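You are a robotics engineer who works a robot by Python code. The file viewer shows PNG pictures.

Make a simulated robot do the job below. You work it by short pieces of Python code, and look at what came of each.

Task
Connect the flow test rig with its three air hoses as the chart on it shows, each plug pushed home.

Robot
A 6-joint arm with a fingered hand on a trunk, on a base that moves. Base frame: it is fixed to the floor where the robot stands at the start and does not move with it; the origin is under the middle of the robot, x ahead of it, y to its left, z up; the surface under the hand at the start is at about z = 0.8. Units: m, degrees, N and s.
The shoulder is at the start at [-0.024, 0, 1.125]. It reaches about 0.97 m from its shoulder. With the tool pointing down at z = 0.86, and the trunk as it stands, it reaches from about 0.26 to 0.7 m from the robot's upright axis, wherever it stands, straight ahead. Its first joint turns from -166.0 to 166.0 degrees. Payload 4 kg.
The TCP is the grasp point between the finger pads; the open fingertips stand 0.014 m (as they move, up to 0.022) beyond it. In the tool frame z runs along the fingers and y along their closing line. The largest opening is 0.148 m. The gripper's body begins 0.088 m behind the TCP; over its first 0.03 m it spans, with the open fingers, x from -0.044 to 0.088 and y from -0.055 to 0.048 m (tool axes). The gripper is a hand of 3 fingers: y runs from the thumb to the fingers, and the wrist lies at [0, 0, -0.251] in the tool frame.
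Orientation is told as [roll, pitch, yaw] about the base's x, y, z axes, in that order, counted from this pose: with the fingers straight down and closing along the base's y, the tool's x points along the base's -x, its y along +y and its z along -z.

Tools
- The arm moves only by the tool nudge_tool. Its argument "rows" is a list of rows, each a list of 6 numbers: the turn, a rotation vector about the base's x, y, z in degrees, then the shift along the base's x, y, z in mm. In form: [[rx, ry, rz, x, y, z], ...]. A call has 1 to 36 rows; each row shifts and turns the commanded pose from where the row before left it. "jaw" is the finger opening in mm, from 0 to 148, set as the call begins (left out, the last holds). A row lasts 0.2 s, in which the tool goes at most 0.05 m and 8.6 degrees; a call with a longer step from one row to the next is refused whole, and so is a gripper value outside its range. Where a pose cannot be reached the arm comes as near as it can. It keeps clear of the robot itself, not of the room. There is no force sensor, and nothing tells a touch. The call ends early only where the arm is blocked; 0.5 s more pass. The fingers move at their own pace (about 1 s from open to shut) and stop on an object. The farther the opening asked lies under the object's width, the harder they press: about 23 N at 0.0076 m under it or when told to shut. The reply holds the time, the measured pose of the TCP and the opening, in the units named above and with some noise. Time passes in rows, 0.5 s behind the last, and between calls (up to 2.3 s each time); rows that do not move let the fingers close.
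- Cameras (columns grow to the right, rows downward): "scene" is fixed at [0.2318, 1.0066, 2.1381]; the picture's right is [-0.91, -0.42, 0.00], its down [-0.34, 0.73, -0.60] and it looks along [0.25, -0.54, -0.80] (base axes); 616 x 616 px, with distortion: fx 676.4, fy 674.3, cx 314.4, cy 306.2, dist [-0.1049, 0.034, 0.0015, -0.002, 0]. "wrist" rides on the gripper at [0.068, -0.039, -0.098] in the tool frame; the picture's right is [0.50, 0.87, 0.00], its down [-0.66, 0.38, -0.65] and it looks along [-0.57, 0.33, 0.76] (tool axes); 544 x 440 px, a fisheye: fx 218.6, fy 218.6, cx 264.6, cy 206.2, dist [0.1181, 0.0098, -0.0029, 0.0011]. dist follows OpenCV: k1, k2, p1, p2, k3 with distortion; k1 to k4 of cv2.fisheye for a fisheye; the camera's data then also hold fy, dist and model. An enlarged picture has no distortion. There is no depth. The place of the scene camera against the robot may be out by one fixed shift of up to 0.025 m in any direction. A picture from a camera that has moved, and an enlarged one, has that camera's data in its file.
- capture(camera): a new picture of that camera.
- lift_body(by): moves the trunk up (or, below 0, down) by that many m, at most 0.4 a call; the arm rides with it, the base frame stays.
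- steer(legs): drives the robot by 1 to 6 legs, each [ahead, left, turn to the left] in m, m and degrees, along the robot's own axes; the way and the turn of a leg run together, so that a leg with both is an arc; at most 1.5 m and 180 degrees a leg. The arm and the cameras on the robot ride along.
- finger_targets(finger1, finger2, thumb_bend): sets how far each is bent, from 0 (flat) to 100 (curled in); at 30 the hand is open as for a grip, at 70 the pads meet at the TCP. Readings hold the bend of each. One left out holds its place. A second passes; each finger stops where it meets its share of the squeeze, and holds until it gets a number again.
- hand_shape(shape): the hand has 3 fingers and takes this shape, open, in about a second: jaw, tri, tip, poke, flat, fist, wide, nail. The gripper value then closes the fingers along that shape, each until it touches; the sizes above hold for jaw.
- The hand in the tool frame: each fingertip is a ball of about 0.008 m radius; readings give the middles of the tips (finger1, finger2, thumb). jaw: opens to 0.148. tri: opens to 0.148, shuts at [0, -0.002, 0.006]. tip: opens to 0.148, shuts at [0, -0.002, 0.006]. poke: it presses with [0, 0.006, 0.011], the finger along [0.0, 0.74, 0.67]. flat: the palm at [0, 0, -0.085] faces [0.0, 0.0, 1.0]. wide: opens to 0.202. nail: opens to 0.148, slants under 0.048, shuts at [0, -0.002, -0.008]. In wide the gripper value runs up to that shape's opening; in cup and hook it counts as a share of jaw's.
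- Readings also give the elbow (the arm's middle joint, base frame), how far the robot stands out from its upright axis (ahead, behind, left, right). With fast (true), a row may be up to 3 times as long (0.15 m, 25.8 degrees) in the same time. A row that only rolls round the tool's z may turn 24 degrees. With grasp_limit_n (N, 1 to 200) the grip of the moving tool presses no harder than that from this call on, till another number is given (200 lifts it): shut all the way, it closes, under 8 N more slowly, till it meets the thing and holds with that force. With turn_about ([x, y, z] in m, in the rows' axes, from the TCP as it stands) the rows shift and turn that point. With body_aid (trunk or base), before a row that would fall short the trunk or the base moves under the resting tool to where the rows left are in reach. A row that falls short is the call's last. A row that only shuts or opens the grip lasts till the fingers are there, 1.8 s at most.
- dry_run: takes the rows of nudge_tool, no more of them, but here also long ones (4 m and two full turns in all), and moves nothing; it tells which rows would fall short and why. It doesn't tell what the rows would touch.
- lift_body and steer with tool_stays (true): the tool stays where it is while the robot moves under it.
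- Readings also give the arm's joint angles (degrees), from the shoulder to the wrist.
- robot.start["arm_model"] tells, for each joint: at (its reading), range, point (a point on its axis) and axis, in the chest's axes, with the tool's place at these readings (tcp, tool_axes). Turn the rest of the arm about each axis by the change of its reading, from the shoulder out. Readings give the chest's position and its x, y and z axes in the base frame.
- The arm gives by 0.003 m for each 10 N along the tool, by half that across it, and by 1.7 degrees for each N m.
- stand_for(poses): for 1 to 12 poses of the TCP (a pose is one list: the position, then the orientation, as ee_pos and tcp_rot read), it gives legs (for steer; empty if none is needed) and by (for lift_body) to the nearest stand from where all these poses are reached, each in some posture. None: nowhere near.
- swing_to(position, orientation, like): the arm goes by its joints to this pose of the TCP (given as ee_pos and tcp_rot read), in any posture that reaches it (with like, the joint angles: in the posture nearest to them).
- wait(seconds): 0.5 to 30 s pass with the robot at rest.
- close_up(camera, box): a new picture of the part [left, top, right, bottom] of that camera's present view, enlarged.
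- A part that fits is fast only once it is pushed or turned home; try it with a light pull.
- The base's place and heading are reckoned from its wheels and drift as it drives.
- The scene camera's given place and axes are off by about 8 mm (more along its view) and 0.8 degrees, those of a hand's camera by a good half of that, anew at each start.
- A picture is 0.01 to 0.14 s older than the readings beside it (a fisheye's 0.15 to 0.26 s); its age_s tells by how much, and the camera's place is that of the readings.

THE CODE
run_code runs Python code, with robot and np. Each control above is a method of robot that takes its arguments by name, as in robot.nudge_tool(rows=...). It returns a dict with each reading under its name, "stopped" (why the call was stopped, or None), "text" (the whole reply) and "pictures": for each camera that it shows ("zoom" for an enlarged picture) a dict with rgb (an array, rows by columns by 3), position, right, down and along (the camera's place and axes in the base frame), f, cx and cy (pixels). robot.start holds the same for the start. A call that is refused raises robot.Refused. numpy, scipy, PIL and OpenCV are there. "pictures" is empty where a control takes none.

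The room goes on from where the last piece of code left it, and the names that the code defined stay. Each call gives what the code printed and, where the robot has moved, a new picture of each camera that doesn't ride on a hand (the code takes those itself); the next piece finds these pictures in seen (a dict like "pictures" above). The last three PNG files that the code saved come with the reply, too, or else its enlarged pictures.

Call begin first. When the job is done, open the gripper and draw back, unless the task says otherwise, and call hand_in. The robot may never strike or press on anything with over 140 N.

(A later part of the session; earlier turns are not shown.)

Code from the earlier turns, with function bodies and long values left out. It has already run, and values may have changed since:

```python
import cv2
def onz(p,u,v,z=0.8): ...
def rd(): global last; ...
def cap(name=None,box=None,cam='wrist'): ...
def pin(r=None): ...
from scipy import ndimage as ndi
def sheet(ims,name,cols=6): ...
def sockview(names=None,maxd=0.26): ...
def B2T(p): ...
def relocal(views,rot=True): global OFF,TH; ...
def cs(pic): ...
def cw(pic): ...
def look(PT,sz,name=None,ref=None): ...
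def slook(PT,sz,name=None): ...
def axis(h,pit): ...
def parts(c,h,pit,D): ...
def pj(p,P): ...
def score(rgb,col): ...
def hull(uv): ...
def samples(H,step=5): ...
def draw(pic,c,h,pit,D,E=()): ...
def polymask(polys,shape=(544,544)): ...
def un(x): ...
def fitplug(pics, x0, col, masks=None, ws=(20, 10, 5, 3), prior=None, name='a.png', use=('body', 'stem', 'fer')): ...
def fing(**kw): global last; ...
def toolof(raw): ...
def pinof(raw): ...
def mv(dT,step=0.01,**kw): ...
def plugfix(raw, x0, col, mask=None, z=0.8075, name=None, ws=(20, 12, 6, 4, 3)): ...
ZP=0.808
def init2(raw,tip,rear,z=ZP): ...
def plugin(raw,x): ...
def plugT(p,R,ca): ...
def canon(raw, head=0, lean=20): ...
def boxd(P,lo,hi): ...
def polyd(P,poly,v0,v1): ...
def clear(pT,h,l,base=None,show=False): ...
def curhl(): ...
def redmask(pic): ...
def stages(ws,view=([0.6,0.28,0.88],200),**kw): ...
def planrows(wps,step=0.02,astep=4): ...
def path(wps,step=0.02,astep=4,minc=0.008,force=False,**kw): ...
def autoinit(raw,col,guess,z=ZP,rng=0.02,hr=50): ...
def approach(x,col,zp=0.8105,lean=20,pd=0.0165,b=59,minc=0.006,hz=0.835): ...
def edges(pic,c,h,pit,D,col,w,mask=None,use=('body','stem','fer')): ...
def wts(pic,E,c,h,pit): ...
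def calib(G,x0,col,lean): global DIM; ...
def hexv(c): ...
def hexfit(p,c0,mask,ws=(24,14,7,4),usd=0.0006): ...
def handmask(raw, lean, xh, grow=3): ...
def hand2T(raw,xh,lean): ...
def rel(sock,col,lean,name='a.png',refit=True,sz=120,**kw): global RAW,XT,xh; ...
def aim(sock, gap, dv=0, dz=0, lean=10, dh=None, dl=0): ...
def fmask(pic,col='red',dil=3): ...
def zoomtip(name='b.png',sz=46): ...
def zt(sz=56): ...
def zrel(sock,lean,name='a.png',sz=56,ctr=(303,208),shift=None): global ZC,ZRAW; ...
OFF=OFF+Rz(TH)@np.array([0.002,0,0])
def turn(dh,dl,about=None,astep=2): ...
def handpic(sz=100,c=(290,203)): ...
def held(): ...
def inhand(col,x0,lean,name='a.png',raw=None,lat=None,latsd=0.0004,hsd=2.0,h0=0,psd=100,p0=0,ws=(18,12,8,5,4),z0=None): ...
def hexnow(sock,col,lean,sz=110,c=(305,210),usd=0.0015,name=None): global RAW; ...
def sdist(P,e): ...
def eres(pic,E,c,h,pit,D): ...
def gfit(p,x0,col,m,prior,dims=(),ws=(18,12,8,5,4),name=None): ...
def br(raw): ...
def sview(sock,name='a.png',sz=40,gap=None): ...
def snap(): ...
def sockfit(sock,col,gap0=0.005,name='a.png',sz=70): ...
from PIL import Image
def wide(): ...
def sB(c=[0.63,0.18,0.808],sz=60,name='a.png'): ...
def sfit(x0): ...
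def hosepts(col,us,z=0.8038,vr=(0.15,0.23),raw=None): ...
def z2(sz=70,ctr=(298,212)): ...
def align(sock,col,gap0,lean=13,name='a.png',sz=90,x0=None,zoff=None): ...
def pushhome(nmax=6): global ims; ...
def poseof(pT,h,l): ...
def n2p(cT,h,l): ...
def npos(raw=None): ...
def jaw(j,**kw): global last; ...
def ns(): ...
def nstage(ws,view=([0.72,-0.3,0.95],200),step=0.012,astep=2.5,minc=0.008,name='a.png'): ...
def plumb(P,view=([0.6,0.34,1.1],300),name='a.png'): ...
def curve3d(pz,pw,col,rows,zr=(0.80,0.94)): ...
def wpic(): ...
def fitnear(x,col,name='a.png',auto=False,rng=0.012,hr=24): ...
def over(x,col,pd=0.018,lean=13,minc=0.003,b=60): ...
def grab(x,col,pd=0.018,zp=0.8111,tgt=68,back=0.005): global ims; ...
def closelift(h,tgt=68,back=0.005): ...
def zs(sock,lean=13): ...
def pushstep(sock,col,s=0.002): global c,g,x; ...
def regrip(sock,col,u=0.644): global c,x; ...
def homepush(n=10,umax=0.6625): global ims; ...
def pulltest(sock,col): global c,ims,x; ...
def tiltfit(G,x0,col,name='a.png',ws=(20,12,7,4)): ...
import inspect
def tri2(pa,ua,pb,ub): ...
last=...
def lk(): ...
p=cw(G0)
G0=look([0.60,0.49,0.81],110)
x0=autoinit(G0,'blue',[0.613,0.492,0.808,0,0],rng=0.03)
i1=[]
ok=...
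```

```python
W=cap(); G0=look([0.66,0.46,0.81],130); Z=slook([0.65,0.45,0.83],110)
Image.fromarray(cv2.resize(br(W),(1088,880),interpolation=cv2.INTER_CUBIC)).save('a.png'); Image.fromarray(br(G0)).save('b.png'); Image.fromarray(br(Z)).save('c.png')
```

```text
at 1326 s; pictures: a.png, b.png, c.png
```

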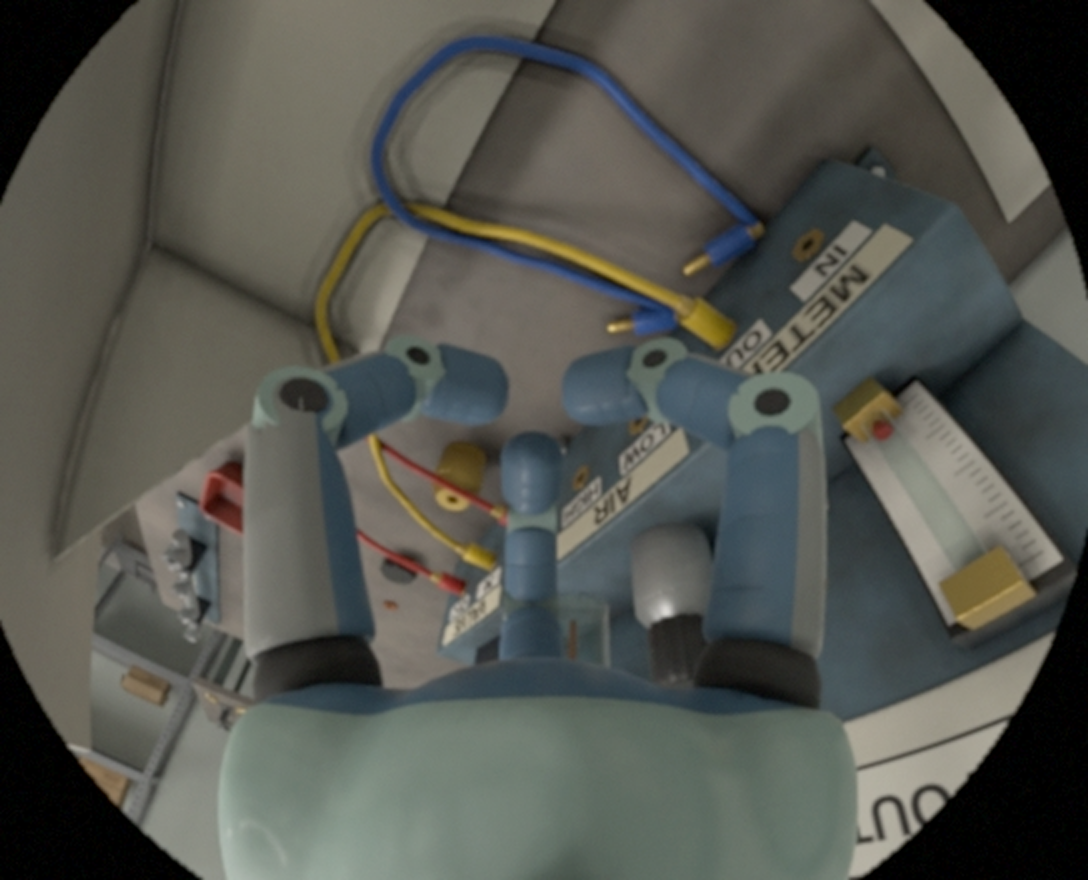

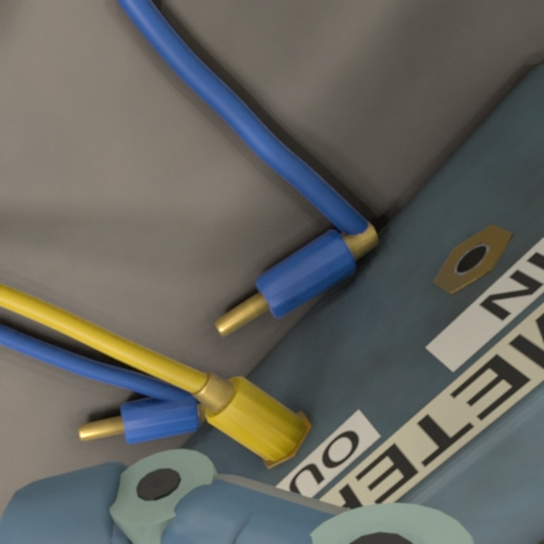

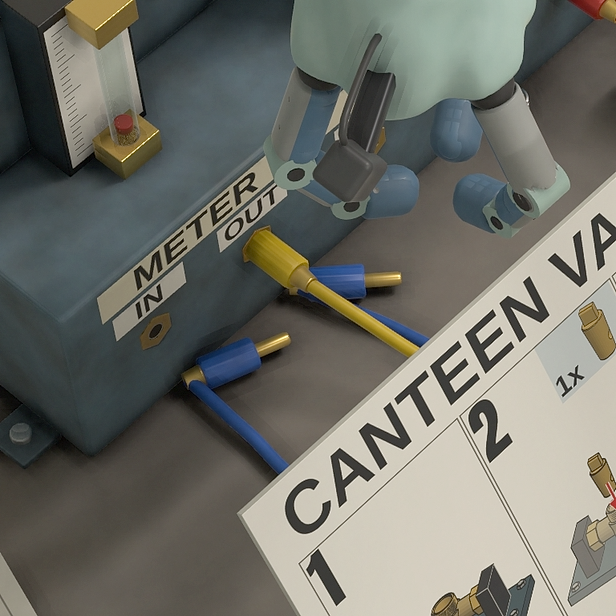

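```python
last=robot.hand_shape(shape='jaw') if False else last
v1,i1=sockview(['MI','AL','AH'])
jaw(40,grasp_limit_n=200); fing(finger1=55,finger2=55,thumb_bend=40); fing(thumb_bend=100); fing(thumb_bend=100); print(last['fingertips'])
Wa=look([0.59,0.45,0.81],190)
ok=path([[0.60,0.50,0.90,0,0]],step=0.012)
v2,i2=sockview(['MI','AL','AH'])
relocal([v1,v2])
Wb=look([0.59,0.45,0.81],190)
sheet(i1+i2,'a.png',3); Image.fromarray(np.hstack([br(Wa),br(Wb)])).save('b.png')
```

```text
jaw 40 0.038 [64.0, 63.0, 52.0] [[0.0245, 0.0138, -0.0082], [-0.024, 0.014, -0.0082], [0.0001, -0.0278, -0.008]] None
fing [57.0, 57.0, 42.0] [[0.0275, 0.0163, 0.0042], [-0.0275, 0.0179, 0.0047]] None
fing [55.0, 55.0, 76.0] [[0.0309, 0.0189, 0.0063], [-0.0311, 0.0185, 0.0062]] None
fing [55.0, 55.0, 100.0] [[0.0309, 0.0189, 0.0063], [-0.0311, 0.0185, 0.0062]] None
[[0.0309, 0.0189, 0.0063], [-0.0311, 0.0185, 0.0062], [0.0001, 0.0277, -0.0392]]
path rows 8 min clear (np.float64(0.037), 'palm', 'items') [ 0.6016  0.4293  0.9311 -0.1259 -4.6375] max reach 0.579
at [0.6023 0.5011 0.9018] [-0.2 -0. ] [-8.0, 36.1, 0.0, 90.4, -1.2, 46.0, 10.9] [[0.0309, 0.0189, 0.0063], [-0.0311, 0.0185, 0.0062]]
reloc d [ 0.0013 -0.0063  0.    ] dth -0.009423946733428485 sd [0.0024 0.0011 0.0015] 0.5698478628277046 cost 0.05202737822272934 TH -17.365566543743533 OFF [ 0.0022 -0.0056  0.0001]
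at 1335 s; pictures: scene, a.png, b.png
```

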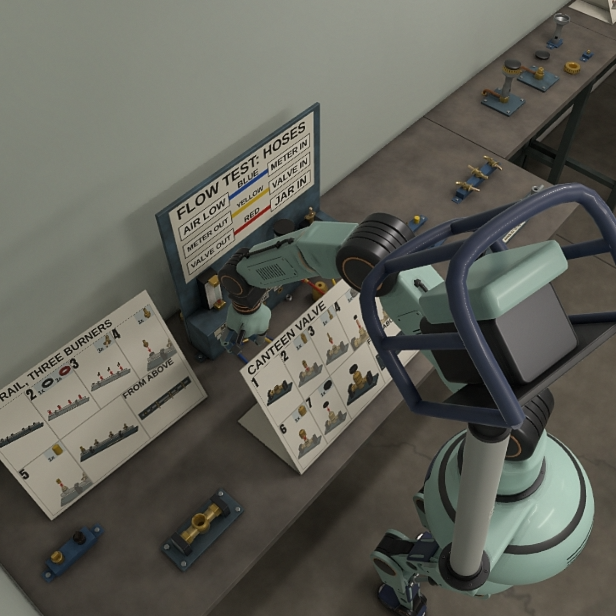

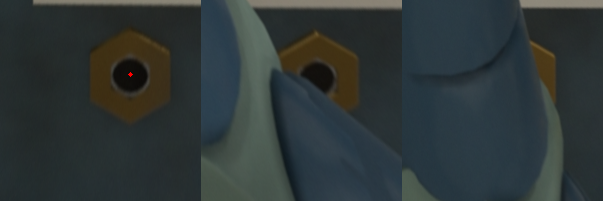

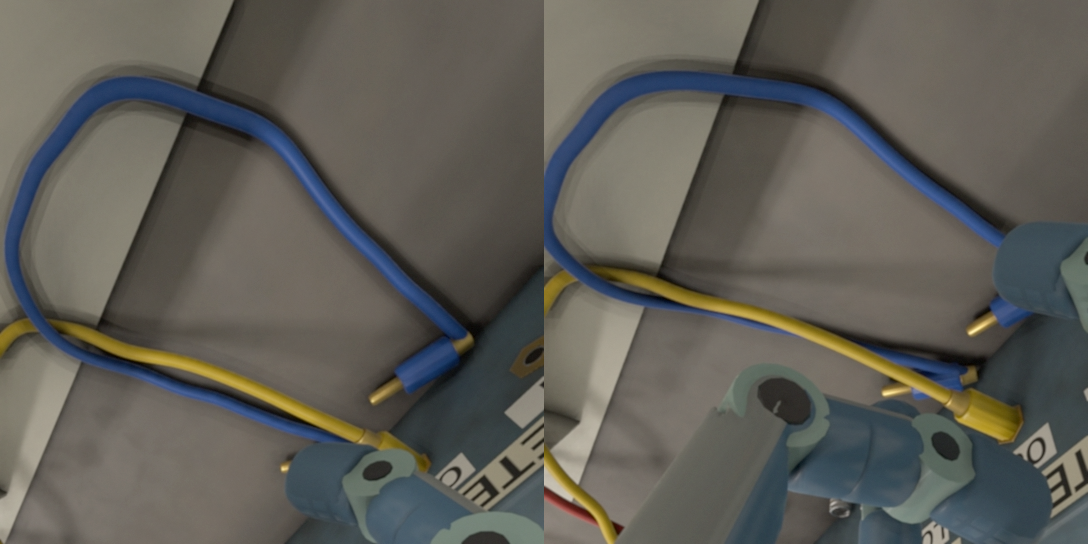

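```python
def curve3c(pa,pb,col,cols,zr=(0.795,0.90)):
    s1=score(pa['rgb'],col); s2=cv2.GaussianBlur(score(pb['rgb'],col),(0,0),2); out=[]
    for c,r0,r1 in cols:
        seg=s1[r0:r1,c]; m=seg>0.6*seg.max(); r=r0+(np.arange(len(seg))[m]).mean()
        zs_=np.arange(zr[0],zr[1],0.0005); P=np.array([onz(pa,c,r,z) for z in zs_]); uv=pj(pb,P)
        s=ndi.map_coordinates(s2,[uv[:,1],uv[:,0]],order=1); k=s>0.7*s.max()
        out.append(np.r_[B2T(P[k].mean(0)),k.sum(),s.max(),c,r])
    return np.array(out)
np.set_printoptions(suppress=True,linewidth=150)
pa,pb=cw(Wa),cw(Wb)
print('b1 leg'); print(curve3c(pa,pb,'blue',[(c,60,340) for c in (100,150,200,250,290,320,350,380,410,430)]))
print('b2 leg'); print(curve3c(pa,pb,'blue',[(c,340,440) for c in (70,100,140,180,220,260,290)],zr=(0.795,0.83)))
print('yellow'); print(curve3c(pa,pb,'yellow',[(c,310,440) for c in (70,100,140,180,220,260,300,340)]))
for n,uv in (('b1tip',(372,400)),('b1fer',(468,340))): print(n,B2T(onz(pa,*uv,0.808)))
for n,uv in (('b2tip',(883-544,391)),('b2fer',(972-544,375))): print(n,B2T(onz(pb,*uv,0.808)))
```

```text
b1 leg
[[  0.4964   0.4922   0.8226  36.       0.1915 100.      94.5   ]
 [  0.5102   0.5024   0.8169  25.       0.196  150.      89.    ]
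 [  0.527    0.5083   0.8101  28.       0.1922 200.     104.5   ]
 [  0.5456   0.5139   0.8026  30.       0.1937 250.     123.    ]
 [  0.5645   0.5146   0.8009  25.       0.2092 290.     153.5   ]
 [  0.5829   0.5106   0.8011  26.       0.2059 320.     194.    ]
 [  0.6019   0.5075   0.8011  26.       0.2115 350.     230.5   ]
 [  0.6202   0.506    0.8014  27.       0.2063 380.     260.    ]
 [  0.6391   0.5043   0.8034  27.       0.2132 410.     290.    ]
 [  0.6318   0.5024   0.8554  17.       0.202  430.     308.    ]]
b2 leg
code225:7: RuntimeWarning: Mean of empty slice.
  out.append(np.r_[B2T(P[k].mean(0)),k.sum(),s.max(),c,r])
numpy/_core/_methods.py:136: RuntimeWarning: invalid value encountered in divide
  ret = um.true_divide(
[[  0.516    0.4007   0.8104  19.       0.1699  70.     349.    ]
 [  0.5309   0.4025   0.8079  15.       0.1728 100.     361.    ]
 [  0.5509   0.4087   0.8089   9.       0.0951 140.     372.5   ]
 [  0.5723   0.4118   0.8069  11.       0.1316 180.     388.5   ]
 [     nan      nan      nan   0.      -0.0267 220.     399.5   ]
 [     nan      nan      nan   0.      -0.0096 260.     415.5   ]
 [  0.6344   0.4239   0.8011  16.       0.1736 290.     427.    ]]
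yellow
[[  0.5119   0.4083   0.8066  28.       0.2442  70.     328.5   ]
 [  0.5271   0.4116   0.8081  28.       0.2695 100.     340.5   ]
 [  0.5471   0.4175   0.8119  25.       0.2694 140.     354.5   ]
 [  0.5653   0.4267   0.8174  23.       0.2728 180.     361.5   ]
 [  0.5842   0.4332   0.8224  21.       0.2798 220.     374.5   ]
 [  0.6033   0.4386   0.8289  23.       0.282  260.     391.    ]
 [  0.6226   0.4427   0.8356  20.       0.2722 300.     411.    ]
 [  0.6401   0.4482   0.8431  18.       0.2817 340.     427.5   ]]
b1tip [0.6581 0.4594 0.8079]
b1fer [0.675  0.5031 0.8079]
b2tip [0.643  0.4055 0.8079]
b2fer [0.6759 0.4383 0.8079]
at 1335 s; pictures: none, as the robot has not moved
```

```python
fing(finger1=62,finger2=62)
ok=path([[0.615,0.506,0.85,-5,3],[0.615,0.506,0.825,-5,3]],step=0.01)
raw=cap(); hp=hosepts('blue',[0.585,0.60,0.615,0.63],vr=(0.485,0.53),raw=raw); print(hp,pinof(raw))
Image.fromarray(br(handpic(150,(290,205)))).save('a.png')
```

```text
fing [62.0, 62.0, 100.0] [[0.0189, 0.0118, 0.0061], [-0.0194, 0.0109, 0.0059]] None
path rows 9 min clear (np.float64(0.034), 'palm', 'block') [ 0.615  0.506  0.825 -5.     3.   ] max reach 0.568
at [0.6119 0.5058 0.8242] [-4.9  3.2] [-8.2, 44.3, 0.0, 89.9, -3.6, 35.4, 17.8] [[0.0202, 0.0111, 0.0063], [-0.0195, 0.0117, 0.0058]]
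[[ 0.585   0.5103  0.2045 12.    ]
 [ 0.6     0.5078  0.2103 12.    ]
 [ 0.615   0.5061  0.2046 13.    ]
 [ 0.63    0.5152  0.0482 55.    ]] [0.6112 0.5046 0.8247]
at 1339 s; pictures: scene, a.png
```

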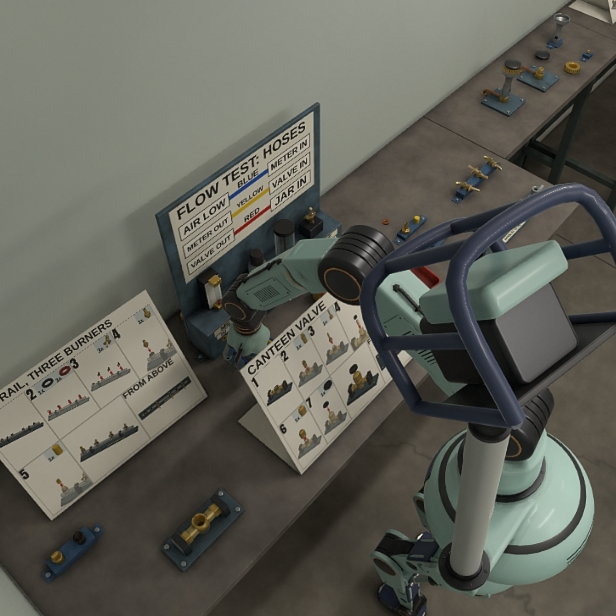

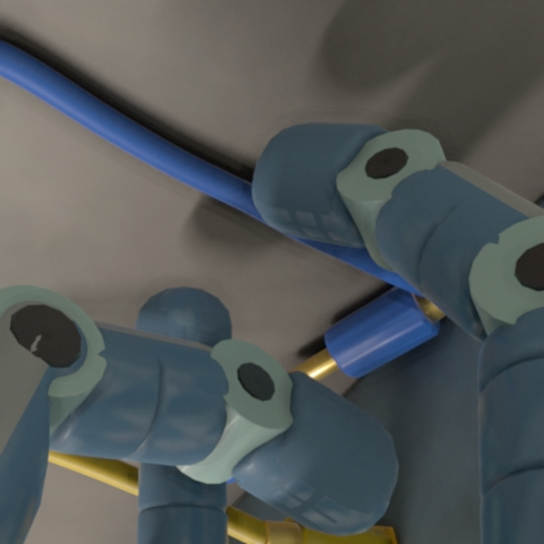

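```python
ims=[]
d=np.array([0.617,0.506,0.8112])-pinof(raw); mv(d,0.004); print(pin())
fing(finger1=66,finger2=66); fing(finger1=71,finger2=71); rd()
def hs(): ims.append(br(handpic(170,(305,205)))); print(pin(),last['fingertips'][:2])
hs()
mv([-0.003,0,0.004],0.003)
ok=path([[0.585,0.511,0.816,-5,-3]],step=0.005); hs()
ok=ok and path([[0.555,0.514,0.816,-5,-11]],step=0.005); hs()
sheet(ims,'a.png',3)
```

```text
[0.6178 0.5085 0.8102]
fing [66.0, 66.0, 100.0] [[0.0133, 0.0065, 0.0057], [-0.0132, 0.0078, 0.0062]] None
fing [69.0, 69.0, 100.0] [[0.0078, 0.0038, 0.0059], [-0.0092, 0.0041, 0.006]] None
[0.6179 0.5085 0.8103] [[0.0078, 0.0038, 0.0059], [-0.0092, 0.0041, 0.006]]
path rows 7 min clear (np.float64(0.034), 'palm', 'block') [ 0.6105  0.5077  0.8149 -5.1152  2.3143] max reach 0.567
at [0.5844 0.5109 0.8148] [-4.6 -3.3] [-8.4, 45.2, 0.0, 89.4, -0.2, 41.1, 15.0] [[0.0078, 0.0038, 0.0059], [-0.0092, 0.0041, 0.006]]
[0.5844 0.5109 0.8148] [[0.0078, 0.0038, 0.0059], [-0.0092, 0.0041, 0.006]]
path rows 6 min clear (np.float64(0.021), 'kt', 'easel') [  0.555   0.514   0.816  -5.    -11.   ] max reach 0.572
at [0.5555 0.5132 0.8176] [ -5.1 -11. ] [-8.4, 45.9, 0.0, 88.0, 2.0, 49.1, 13.9] [[0.0078, 0.0038, 0.0059], [-0.0092, 0.0041, 0.006]]
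[0.5555 0.5132 0.8176] [[0.0078, 0.0038, 0.0059], [-0.0092, 0.0041, 0.006]]
at 1349 s; pictures: scene, a.png
```

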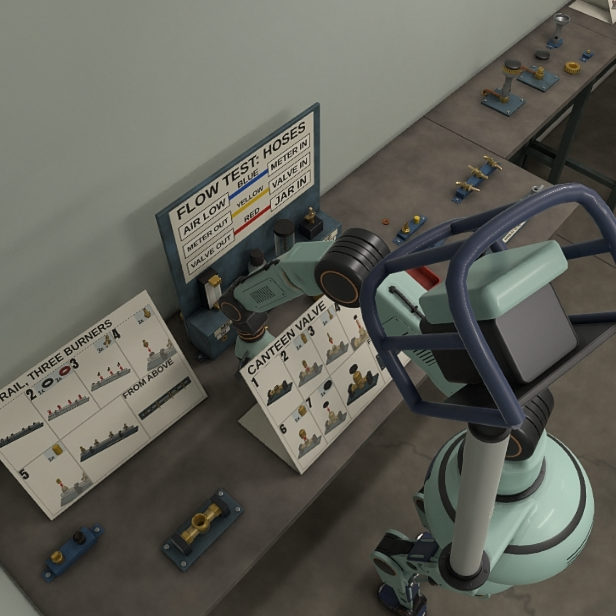

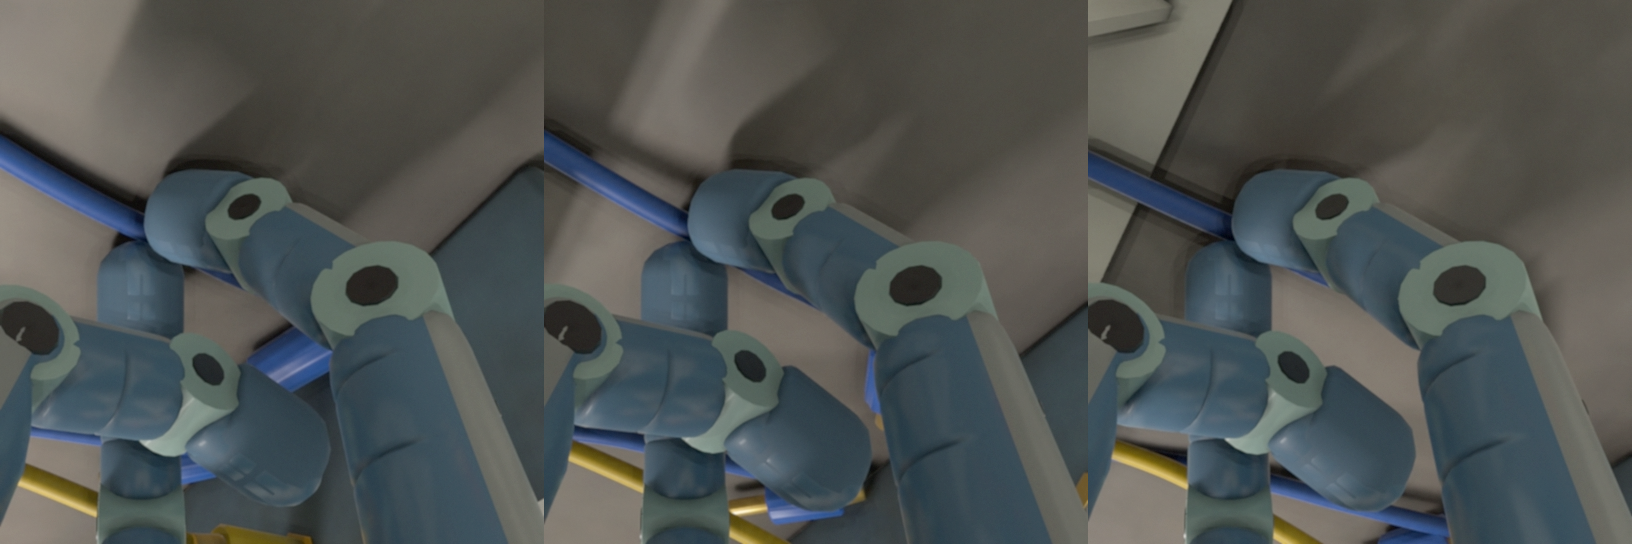

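```python
ok=path([[0.547,0.514,0.8135,-5,-13]],step=0.004)
fing(finger1=64,finger2=64); fing(finger1=60,finger2=60)
ok=path([[0.555,0.514,0.85,-5,-10],[0.585,0.47,0.895,0,0]],step=0.012)
Wa=look([0.60,0.47,0.81],190); Image.fromarray(br(Wa)).save('a.png')
G0=look([0.63,0.50,0.81],100); x0=autoinit(G0,'blue',[0.635,0.50,0.808,-20,0],rng=0.025); xb1=plugfix(G0,x0,'blue',None,ZP,name='b.png')
Image.fromarray(br(slook([0.65,0.45,0.83],110))).save('c.png')
```

```text
path rows 3 min clear (np.float64(0.015), 'kt', 'easel') [  0.547    0.514    0.8135  -5.     -13.    ] max reach 0.573
at [0.5476 0.5141 0.8127] [ -5.  -12.6] [-8.2, 46.5, 0.0, 88.1, 2.9, 50.1, 13.1] [[0.0078, 0.0038, 0.0059], [-0.0092, 0.0041, 0.006]]
fing [64.0, 64.0, 100.0] [[0.0168, 0.0099, 0.0057], [-0.0161, 0.01, 0.006]] None
fing [60.0, 60.0, 100.0] [[0.0231, 0.0135, 0.0064], [-0.0235, 0.0124, 0.0055]] None
path rows 10 min clear (np.float64(0.019), 'kt', 'easel') [  0.5495   0.514    0.8221  -5.0258 -11.95  ] max reach 0.57
at [0.5852 0.4726 0.8936] [-0.  -0.3] [-4.6, 34.8, 0.0, 94.4, -0.5, 43.5, 6.9] [[0.0231, 0.0135, 0.0064], [-0.0235, 0.0124, 0.0055]]
plug [0.6253 0.5092 0.808 ] -37.74100746094338 n 103 med 0.34555646644037097 mean -0.16947113588614746
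at 1355 s; pictures: scene, a.png, b.png, c.png
```

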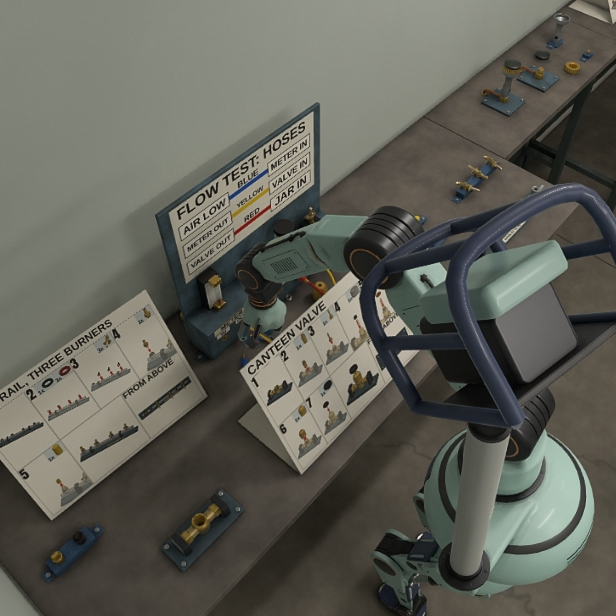

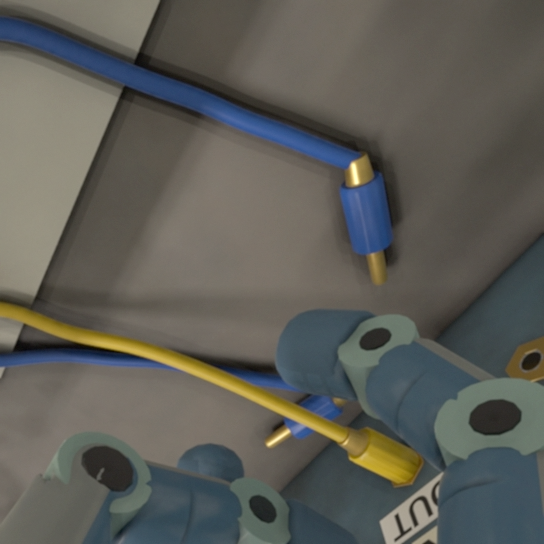

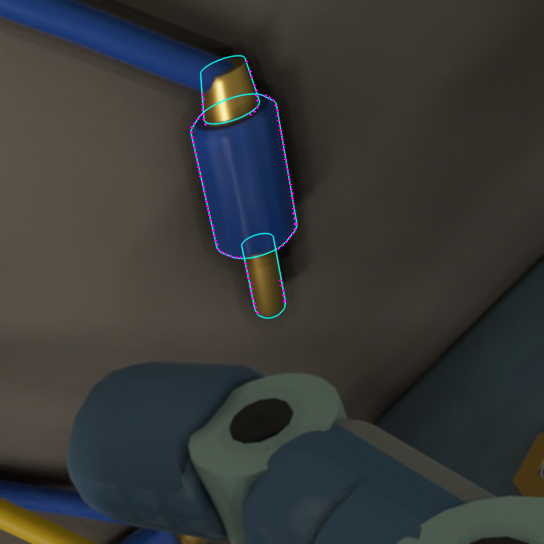

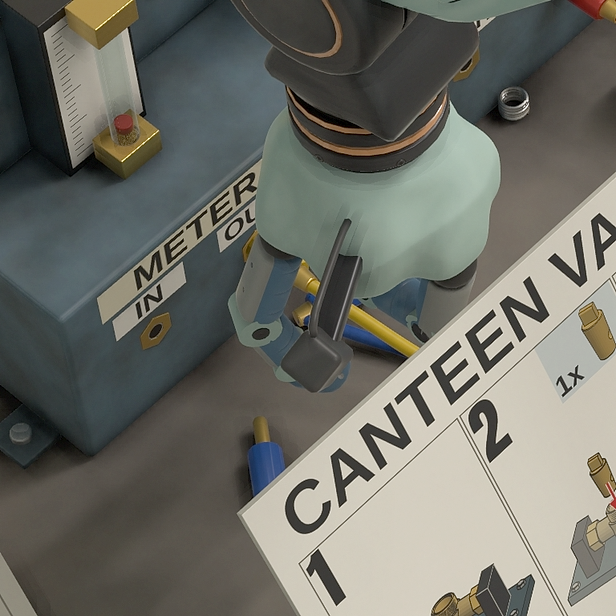

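```python
VV=[];II=[]
v,i=sockview(['MI']); VV.append(v); II+=i
for q,nm in (([0.615,0.31,0.905,0,10],['AL','AH']),([0.62,0.44,0.895,0,10],['MI']),([0.625,0.48,0.875,0,13],['MI'])):
    if path([q],step=0.02):
        v,i=sockview(nm); VV.append(v); II+=i
print([list(v['obs']) for v in VV])
relocal([v for v in VV if v['obs']]); sheet(II,'a.png',5)
```

```text
path rows 9 min clear (np.float64(0.041), 'cam', 'easel') [ 0.5885  0.4545  0.8948 -0.0306  0.8444] max reach 0.543
at [0.6137 0.3095 0.9054] [0.4 9.8] [12.8, 33.2, 0.0, 96.7, 5.8, 33.2, -15.5] [[0.0231, 0.0135, 0.0064], [-0.0235, 0.0124, 0.0055]]
path rows 7 min clear (np.float64(0.045), 'palm', 'items') [ 0.62   0.44   0.895  0.    10.   ] max reach 0.534
at [0.6197 0.4398 0.8968] [-0.2 10.2] [-1.4, 33.5, 0.0, 97.7, -1.9, 31.1, 5.0] [[0.0231, 0.0135, 0.0064], [-0.0235, 0.0124, 0.0055]]
path rows 3 min clear (np.float64(0.037), 'tt', 'block') [ 0.625  0.48   0.875  0.    13.   ] max reach 0.53
at [0.6259 0.4816 0.8736] [-0. 13.] [-5.7, 36.0, 0.0, 98.5, -4.9, 25.1, 11.8] [[0.0231, 0.0135, 0.0064], [-0.0235, 0.0124, 0.0055]]
[['MI'], ['AL'], ['MI'], []]
reloc d [ 0.0003  0.002  -0.001 ] dth -0.24620220713761717 sd [0.0018 0.0008 0.0014] 0.415454467484733 cost 2.8226787087906167 TH -17.61176875088115 OFF [ 0.0022 -0.0004 -0.0008]
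at 1364 s; pictures: scene, a.png
```

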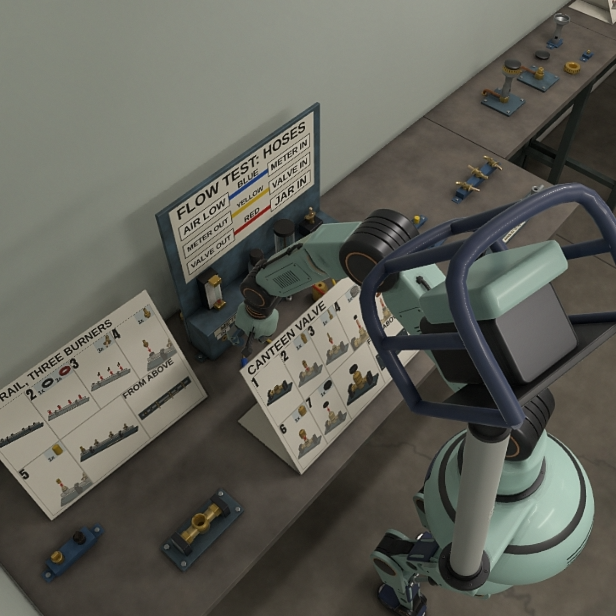

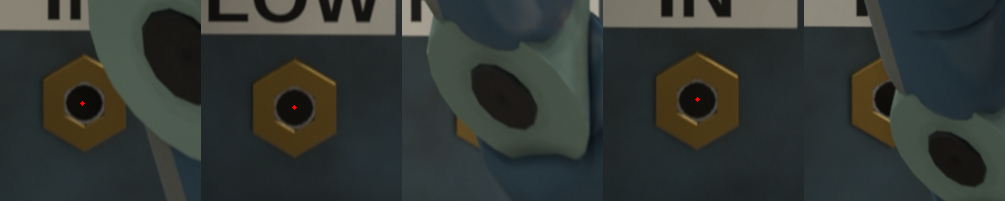

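```python
OFF[2]=0.0001
src=inspect.getsource(relocal).replace('def relocal','def relocal2').replace('.02,.02,.0015,.01','.02,.02,.0004,.01'); exec(src)
relocal2([v1,VV[1],VV[2]])
G0=look([0.62,0.515,0.81],100); x0=autoinit(G0,'blue',[0.626,0.507,0.808,-38,0],rng=0.012,hr=15); x=plugfix(G0,x0,'blue',None,ZP,name='b.png')
x=over(x,'blue'); print(x)
G=look(x[:3]-0.010*axis(x[3],0),95); m=fmask(G,'blue'); o=br(G).copy(); o[m]=o[m]//2+np.array([100,0,0],np.uint8); Image.fromarray(o).save('c.png')
```

```text
reloc d [-0.0015 -0.0007 -0.    ] dth -0.15532595110313038 sd [0.0014 0.0006 0.0004] 0.41121043431237675 cost 0.8706987865799463 TH -17.76709470198428 OFF [0.0005 0.0009 0.0001]
plug [0.6258 0.5069 0.808 ] -37.48873173181773 n 126 med 0.36122711285444353 mean -0.12831101306338522
fing [60.0, 60.0, 100.0] [[0.0231, 0.0135, 0.0064], [-0.0235, 0.0124, 0.0055]] None
reach 0.549 [(np.float64(0.011), 'fore', 'easel'), (np.float64(0.013), 'fore', 'easel'), (np.float64(0.017), 'wrist', 'easel')]
path rows 13 min clear (np.float64(0.018), 'fore', 'easel') [  0.6115   0.5179   0.824  -37.4887  13.    ] max reach 0.547
at [0.6124 0.5167 0.8247] [-37.4  13.1] [-13.9, 43.5, 0.0, 93.8, -25.2, 30.2, 74.8] [[0.0231, 0.0135, 0.0064], [-0.0235, 0.0124, 0.0055]]
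plug [0.6254 0.5059 0.808 ] -37.18809022137397 n 126 med 0.506546603923745 mean 0.3057470568351967
[  0.6254   0.5059   0.808  -37.1881   0.    ]
at 1368 s; pictures: scene, b.png, a.png, c.png
```

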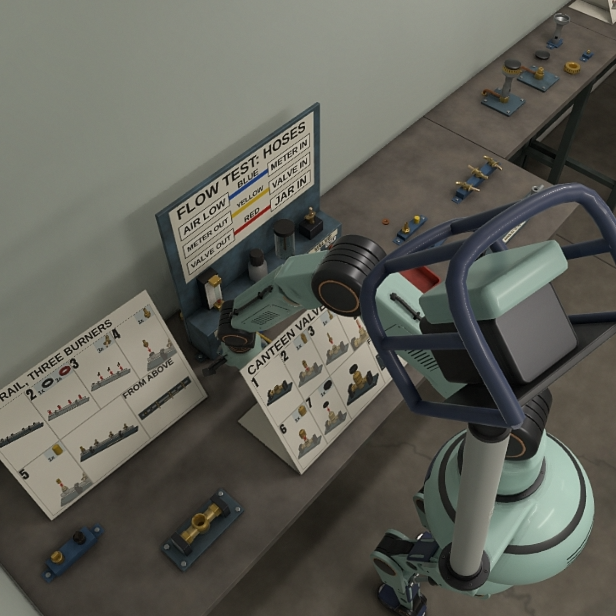

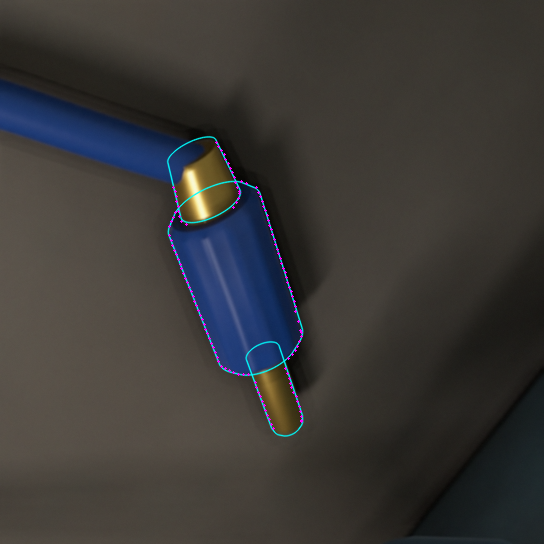

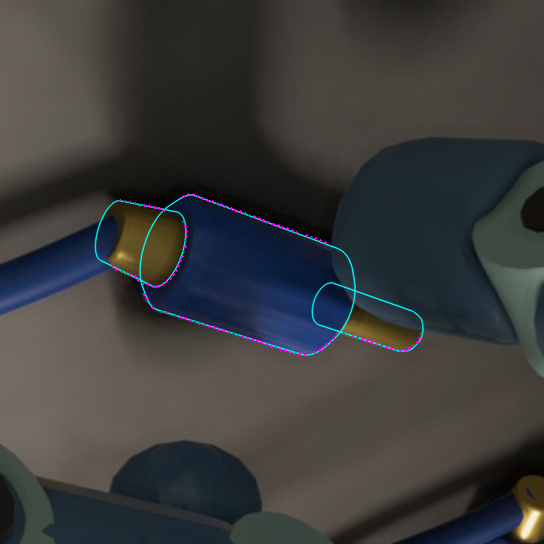

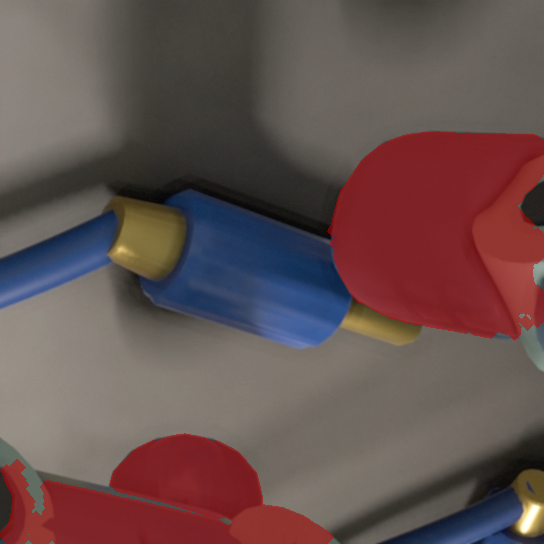

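```python
src=inspect.getsource(grab).replace('def grab(x,col,','def grab2(x,col,skew=0,').replace('abs(x[3]-curhl()[0])>0.7: turn(x[3]-curhl()[0],0)','abs(x[3]+skew-curhl()[0])>0.7: turn(x[3]+skew-curhl()[0],0)'); exec(src)
x=grab2(x,'blue',skew=6,pd=0.018,zp=0.8108)
if x is not None:
    closelift(x[3],back=0.002)
    xh,_=inhand('blue',[0.018,-0.001,-0.003,-5,0],13,name='b.png',hsd=6,h0=-4,latsd=0.0007,psd=8,z0=-0.003)
    print(last['time'])
```

```text
fing [61.0, 61.0, 100.0] [[0.0207, 0.0132, 0.006], [-0.0203, 0.0122, 0.0058]] None
plug [0.6251 0.5066 0.808 ] -36.93761837466828 n 106 med 0.5972082839938935 mean -0.09902909585977959
[ 0.0002  0.0024 -0.0095]
plug [0.6246 0.5079 0.808 ] -37.12051523688029 n 118 med 0.5473979785947023 mean -0.18704072816970013
[ 0.0008  0.0012 -0.0043]
plug [0.6267 0.5069 0.808 ] -37.15384635376095 n 132 med 0.5659191437681699 mean -0.10564475745500962
res [-0.0011 -0.0006 -0.003 ] free [-0.0004 -0.0023 -0.0045]
[0.6126 0.5178 0.8108] [-31.3  13.1] [[0.0207, 0.0132, 0.006], [-0.0203, 0.0122, 0.0058]]
fing [64.0, 64.0, 100.0] [[0.0173, 0.0096, 0.0066], [-0.0156, 0.0086, 0.006]] None
fing [66.0, 67.0, 100.0] [[0.0115, 0.0051, 0.0066], [-0.0122, 0.0052, 0.0072]] None
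[0.6128 0.5184 0.8116] [-31.3  13.2] [[0.012, 0.0057, 0.007], [-0.0122, 0.0052, 0.0072]]
[0.6105 0.519  0.8159] [-31.3  13.1] [[0.0118, 0.0048, 0.0068], [-0.0122, 0.0052, 0.0072]]
[0.6108 0.5201 0.8295] [-31.3  13.1] [[0.0118, 0.0048, 0.0068], [-0.0122, 0.0052, 0.0072]]
inhand c [14.4 -1.9 -4.6] h,p [-6.8 -1.9] tip [30.3 -3.8 -5.2] {'body': 18, 'stem': 14, 'fer': 16} pri [ 0.7 -0.5 -0.2 -1. ]
1378.8
at 1379 s; pictures: scene, a.png, b.png
```

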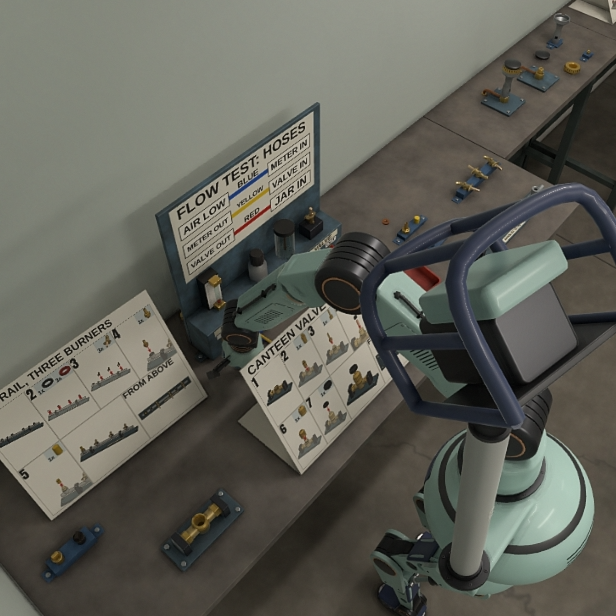

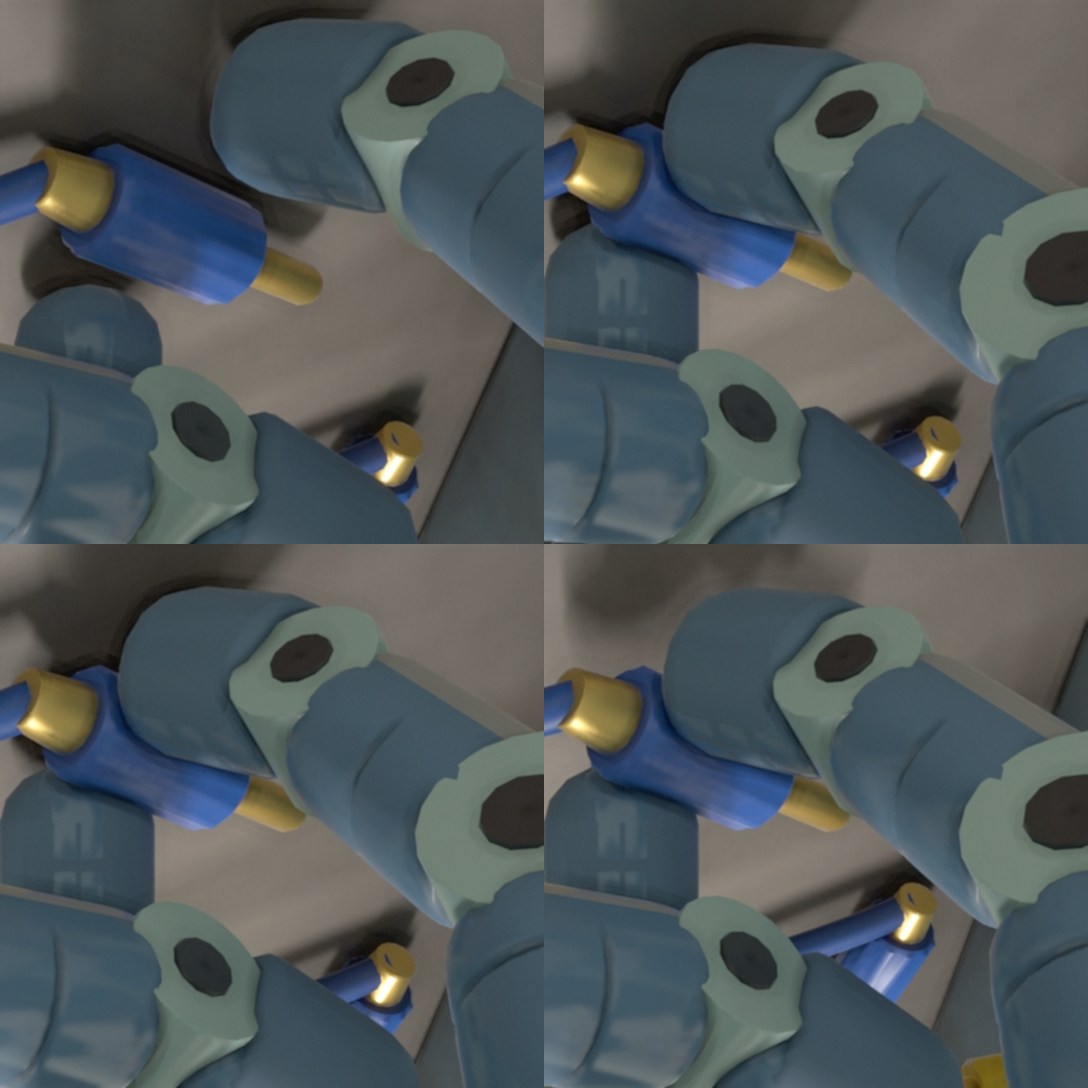

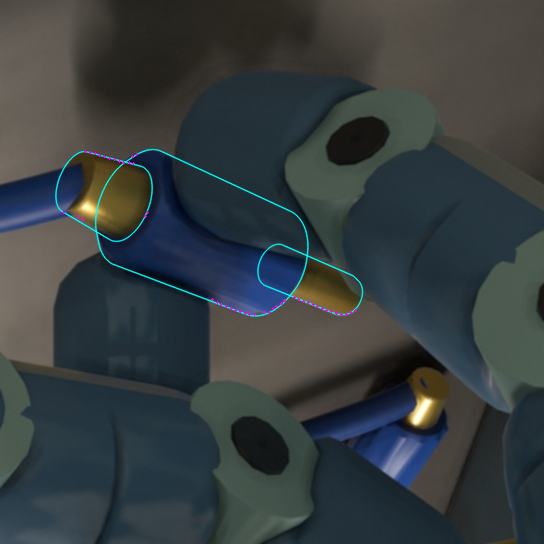

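```python
a=aim('MI',0.005,lean=13); print(a)
ok=path([[a[0]-0.015,a[1],a[2],a[3]-10,a[4]],a],step=0.008,astep=5)
ims=[]
xh,_=inhand('blue',xh,13,name='b.png',hsd=6,h0=xh[3],latsd=0.0007,psd=8,z0=-0.004)
d,d2=zs('MI'); sheet(ims,'a.png',1); print(last['time'])
```

```text
[ 0.6437  0.5113  0.8555  6.8454 13.    ]
path rows 8 min clear (np.float64(0.014), 'k2', 'block') [ 0.6437  0.5113  0.8555  6.8454 13.    ] max reach 0.551
at [0.6431 0.5093 0.8552] [ 7.  13.1] [-7.9, 40.3, 0.0, 93.2, -4.1, 25.9, 6.6] [[0.0118, 0.0048, 0.0068], [-0.0122, 0.0052, 0.0072]]
inhand c [15.1 -2.3 -5.5] h,p [-6.5 -1.6] tip [31.1 -4.1 -6. ] {'body': 19, 'stem': 13, 'fer': 20} pri [-0.   0.1 -0.2 -1. ]
hole-tip [3.7 3.5 1.9] if touching [5.5 5.1] px tip [330. 276.] hole [386. 279.] nE 32 hex-model [0.1 0.9 2.2] J [[6.5, 7.3, 3.4], [3.0, -6.2, 7.5]]
    [0.6431 0.5093 0.8552] [[0.0118, 0.0048, 0.0068], [-0.0122, 0.0052, 0.0072]]
1381.2
at 1381 s; pictures: scene, b.png, a.png
```

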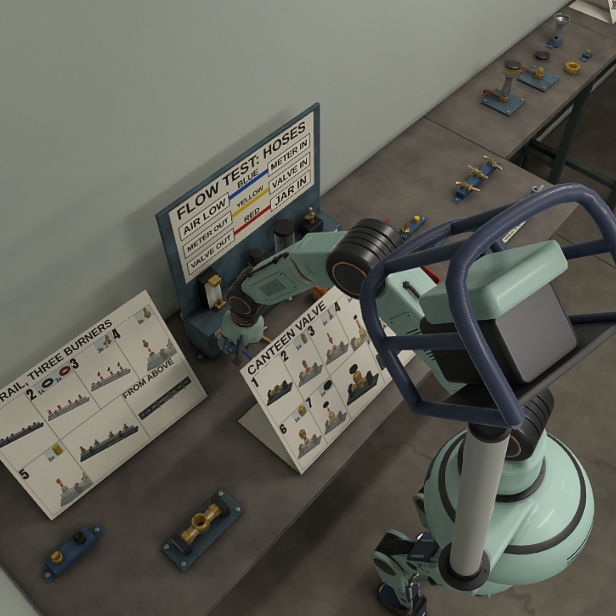

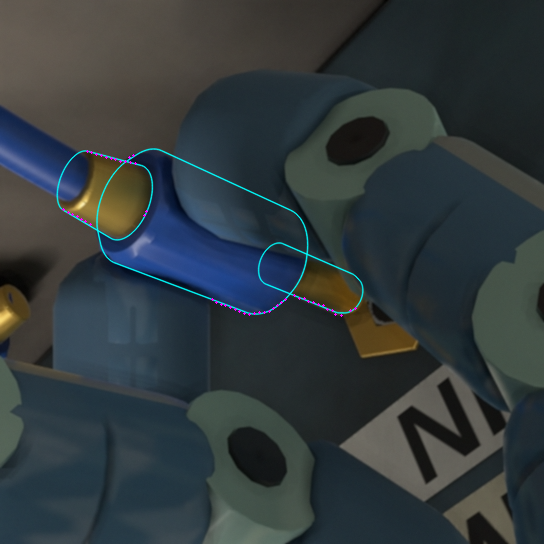

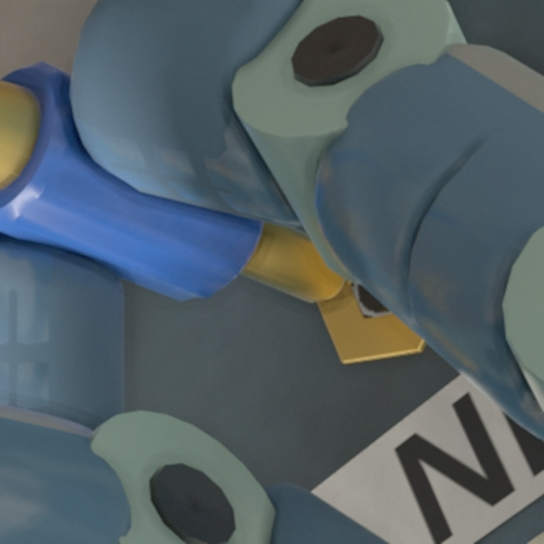

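```python
ims=[]
mv([0,0.0055,0.005],0.003); d,d2=zs('MI')
e=np.clip(d2,-0.002,0.002)
mv([0.003,-0.00165+e[1],-0.0021+e[2]],0.002); d,d2=zs('MI')
sheet(ims,'a.png',2); print(last['time'])
```

```text
hole-tip [ 4.3 -2.6 -2.7] if touching [-0.1  1. ] px tip [330. 276.] hole [332. 284.] nE 46 hex-model [-0.1  0.9  0.5] J [[6.5, 6.9, 3.1], [2.9, -5.9, 7.2]]
    [0.6439 0.5165 0.8588] [[0.0118, 0.0048, 0.0068], [-0.0122, 0.0052, 0.0072]]
hole-tip [ 0.4 -0.5 -2.5] if touching [-0.3 -2.1] px tip [330. 276.] hole [322. 262.] nE 40 hex-model [0.  1.6 0.8] J [[6.6, 7.0, 3.1], [3.0, -6.1, 7.3]]
    [0.6471 0.513  0.8596] [[0.0118, 0.0048, 0.0068], [-0.0122, 0.0052, 0.0072]]
1384.0
at 1384 s; pictures: scene, a.png
```

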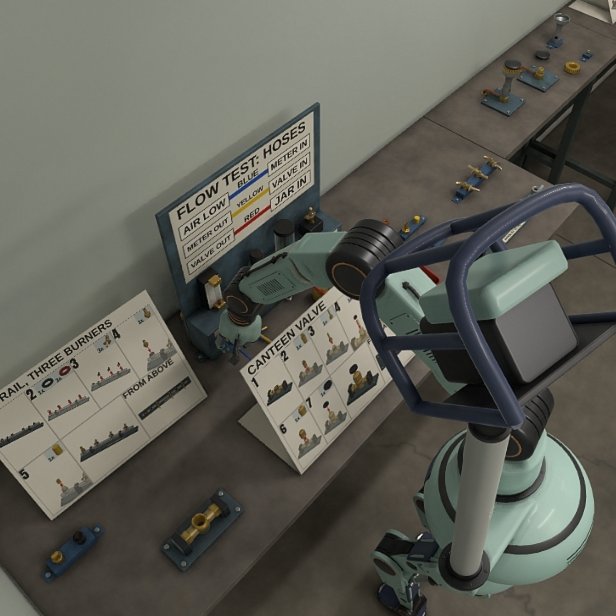

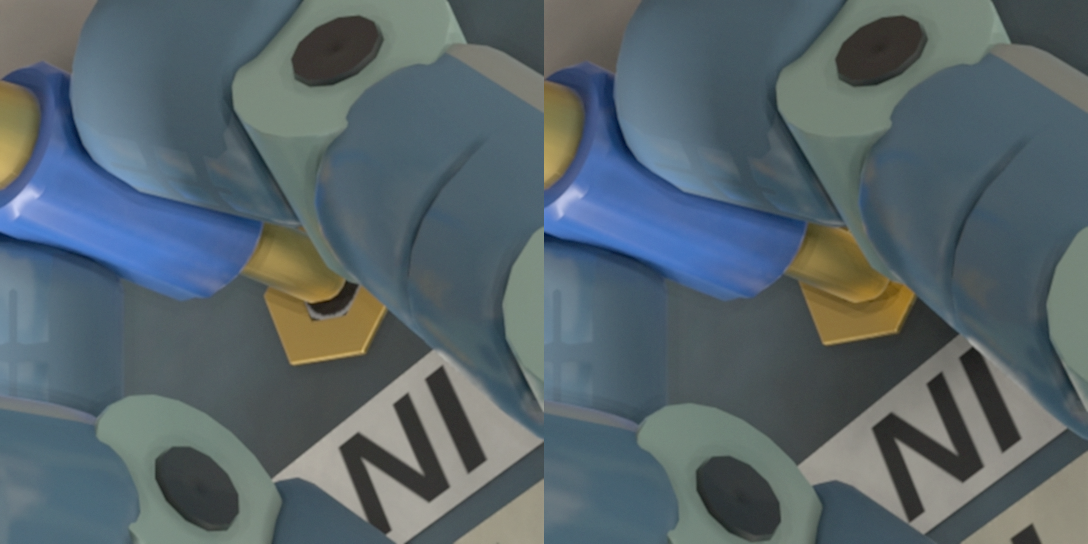

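```python
ims=[]
mv([0,-0.0003,-0.0022],0.002); d,d2=zs('MI')
e=np.clip(d2,-0.002,0.002)
mv([0.0015,-0.0004+e[1]*0.8,-0.0005+e[2]*0.8],0.002); d,d2=zs('MI')
sheet(ims,'a.png',2); print(last['time'])
```

```text
hole-tip [0.8 0.4 0. ] if touching [0.9 0.7] px tip [330. 276.] hole [338. 275.] nE 43 hex-model [0.  1.3 1.8] J [[6.6, 7.1, 3.2], [3.0, -6.1, 7.4]]
    [0.6469 0.5126 0.8565] [[0.0118, 0.0048, 0.0068], [-0.0122, 0.0052, 0.0072]]
hole-tip [ 0.1 -0.  -0.7] if touching [ 0.1 -0.6] px tip [330. 276.] hole [329. 271.] nE 43 hex-model [0.  2.2 1.3] J [[6.6, 7.1, 3.2], [3.0, -6.1, 7.4]]
    [0.648  0.5133 0.8591] [[0.0118, 0.0048, 0.0068], [-0.0122, 0.0052, 0.0072]]
1386.1
at 1386 s; pictures: scene, a.png
```

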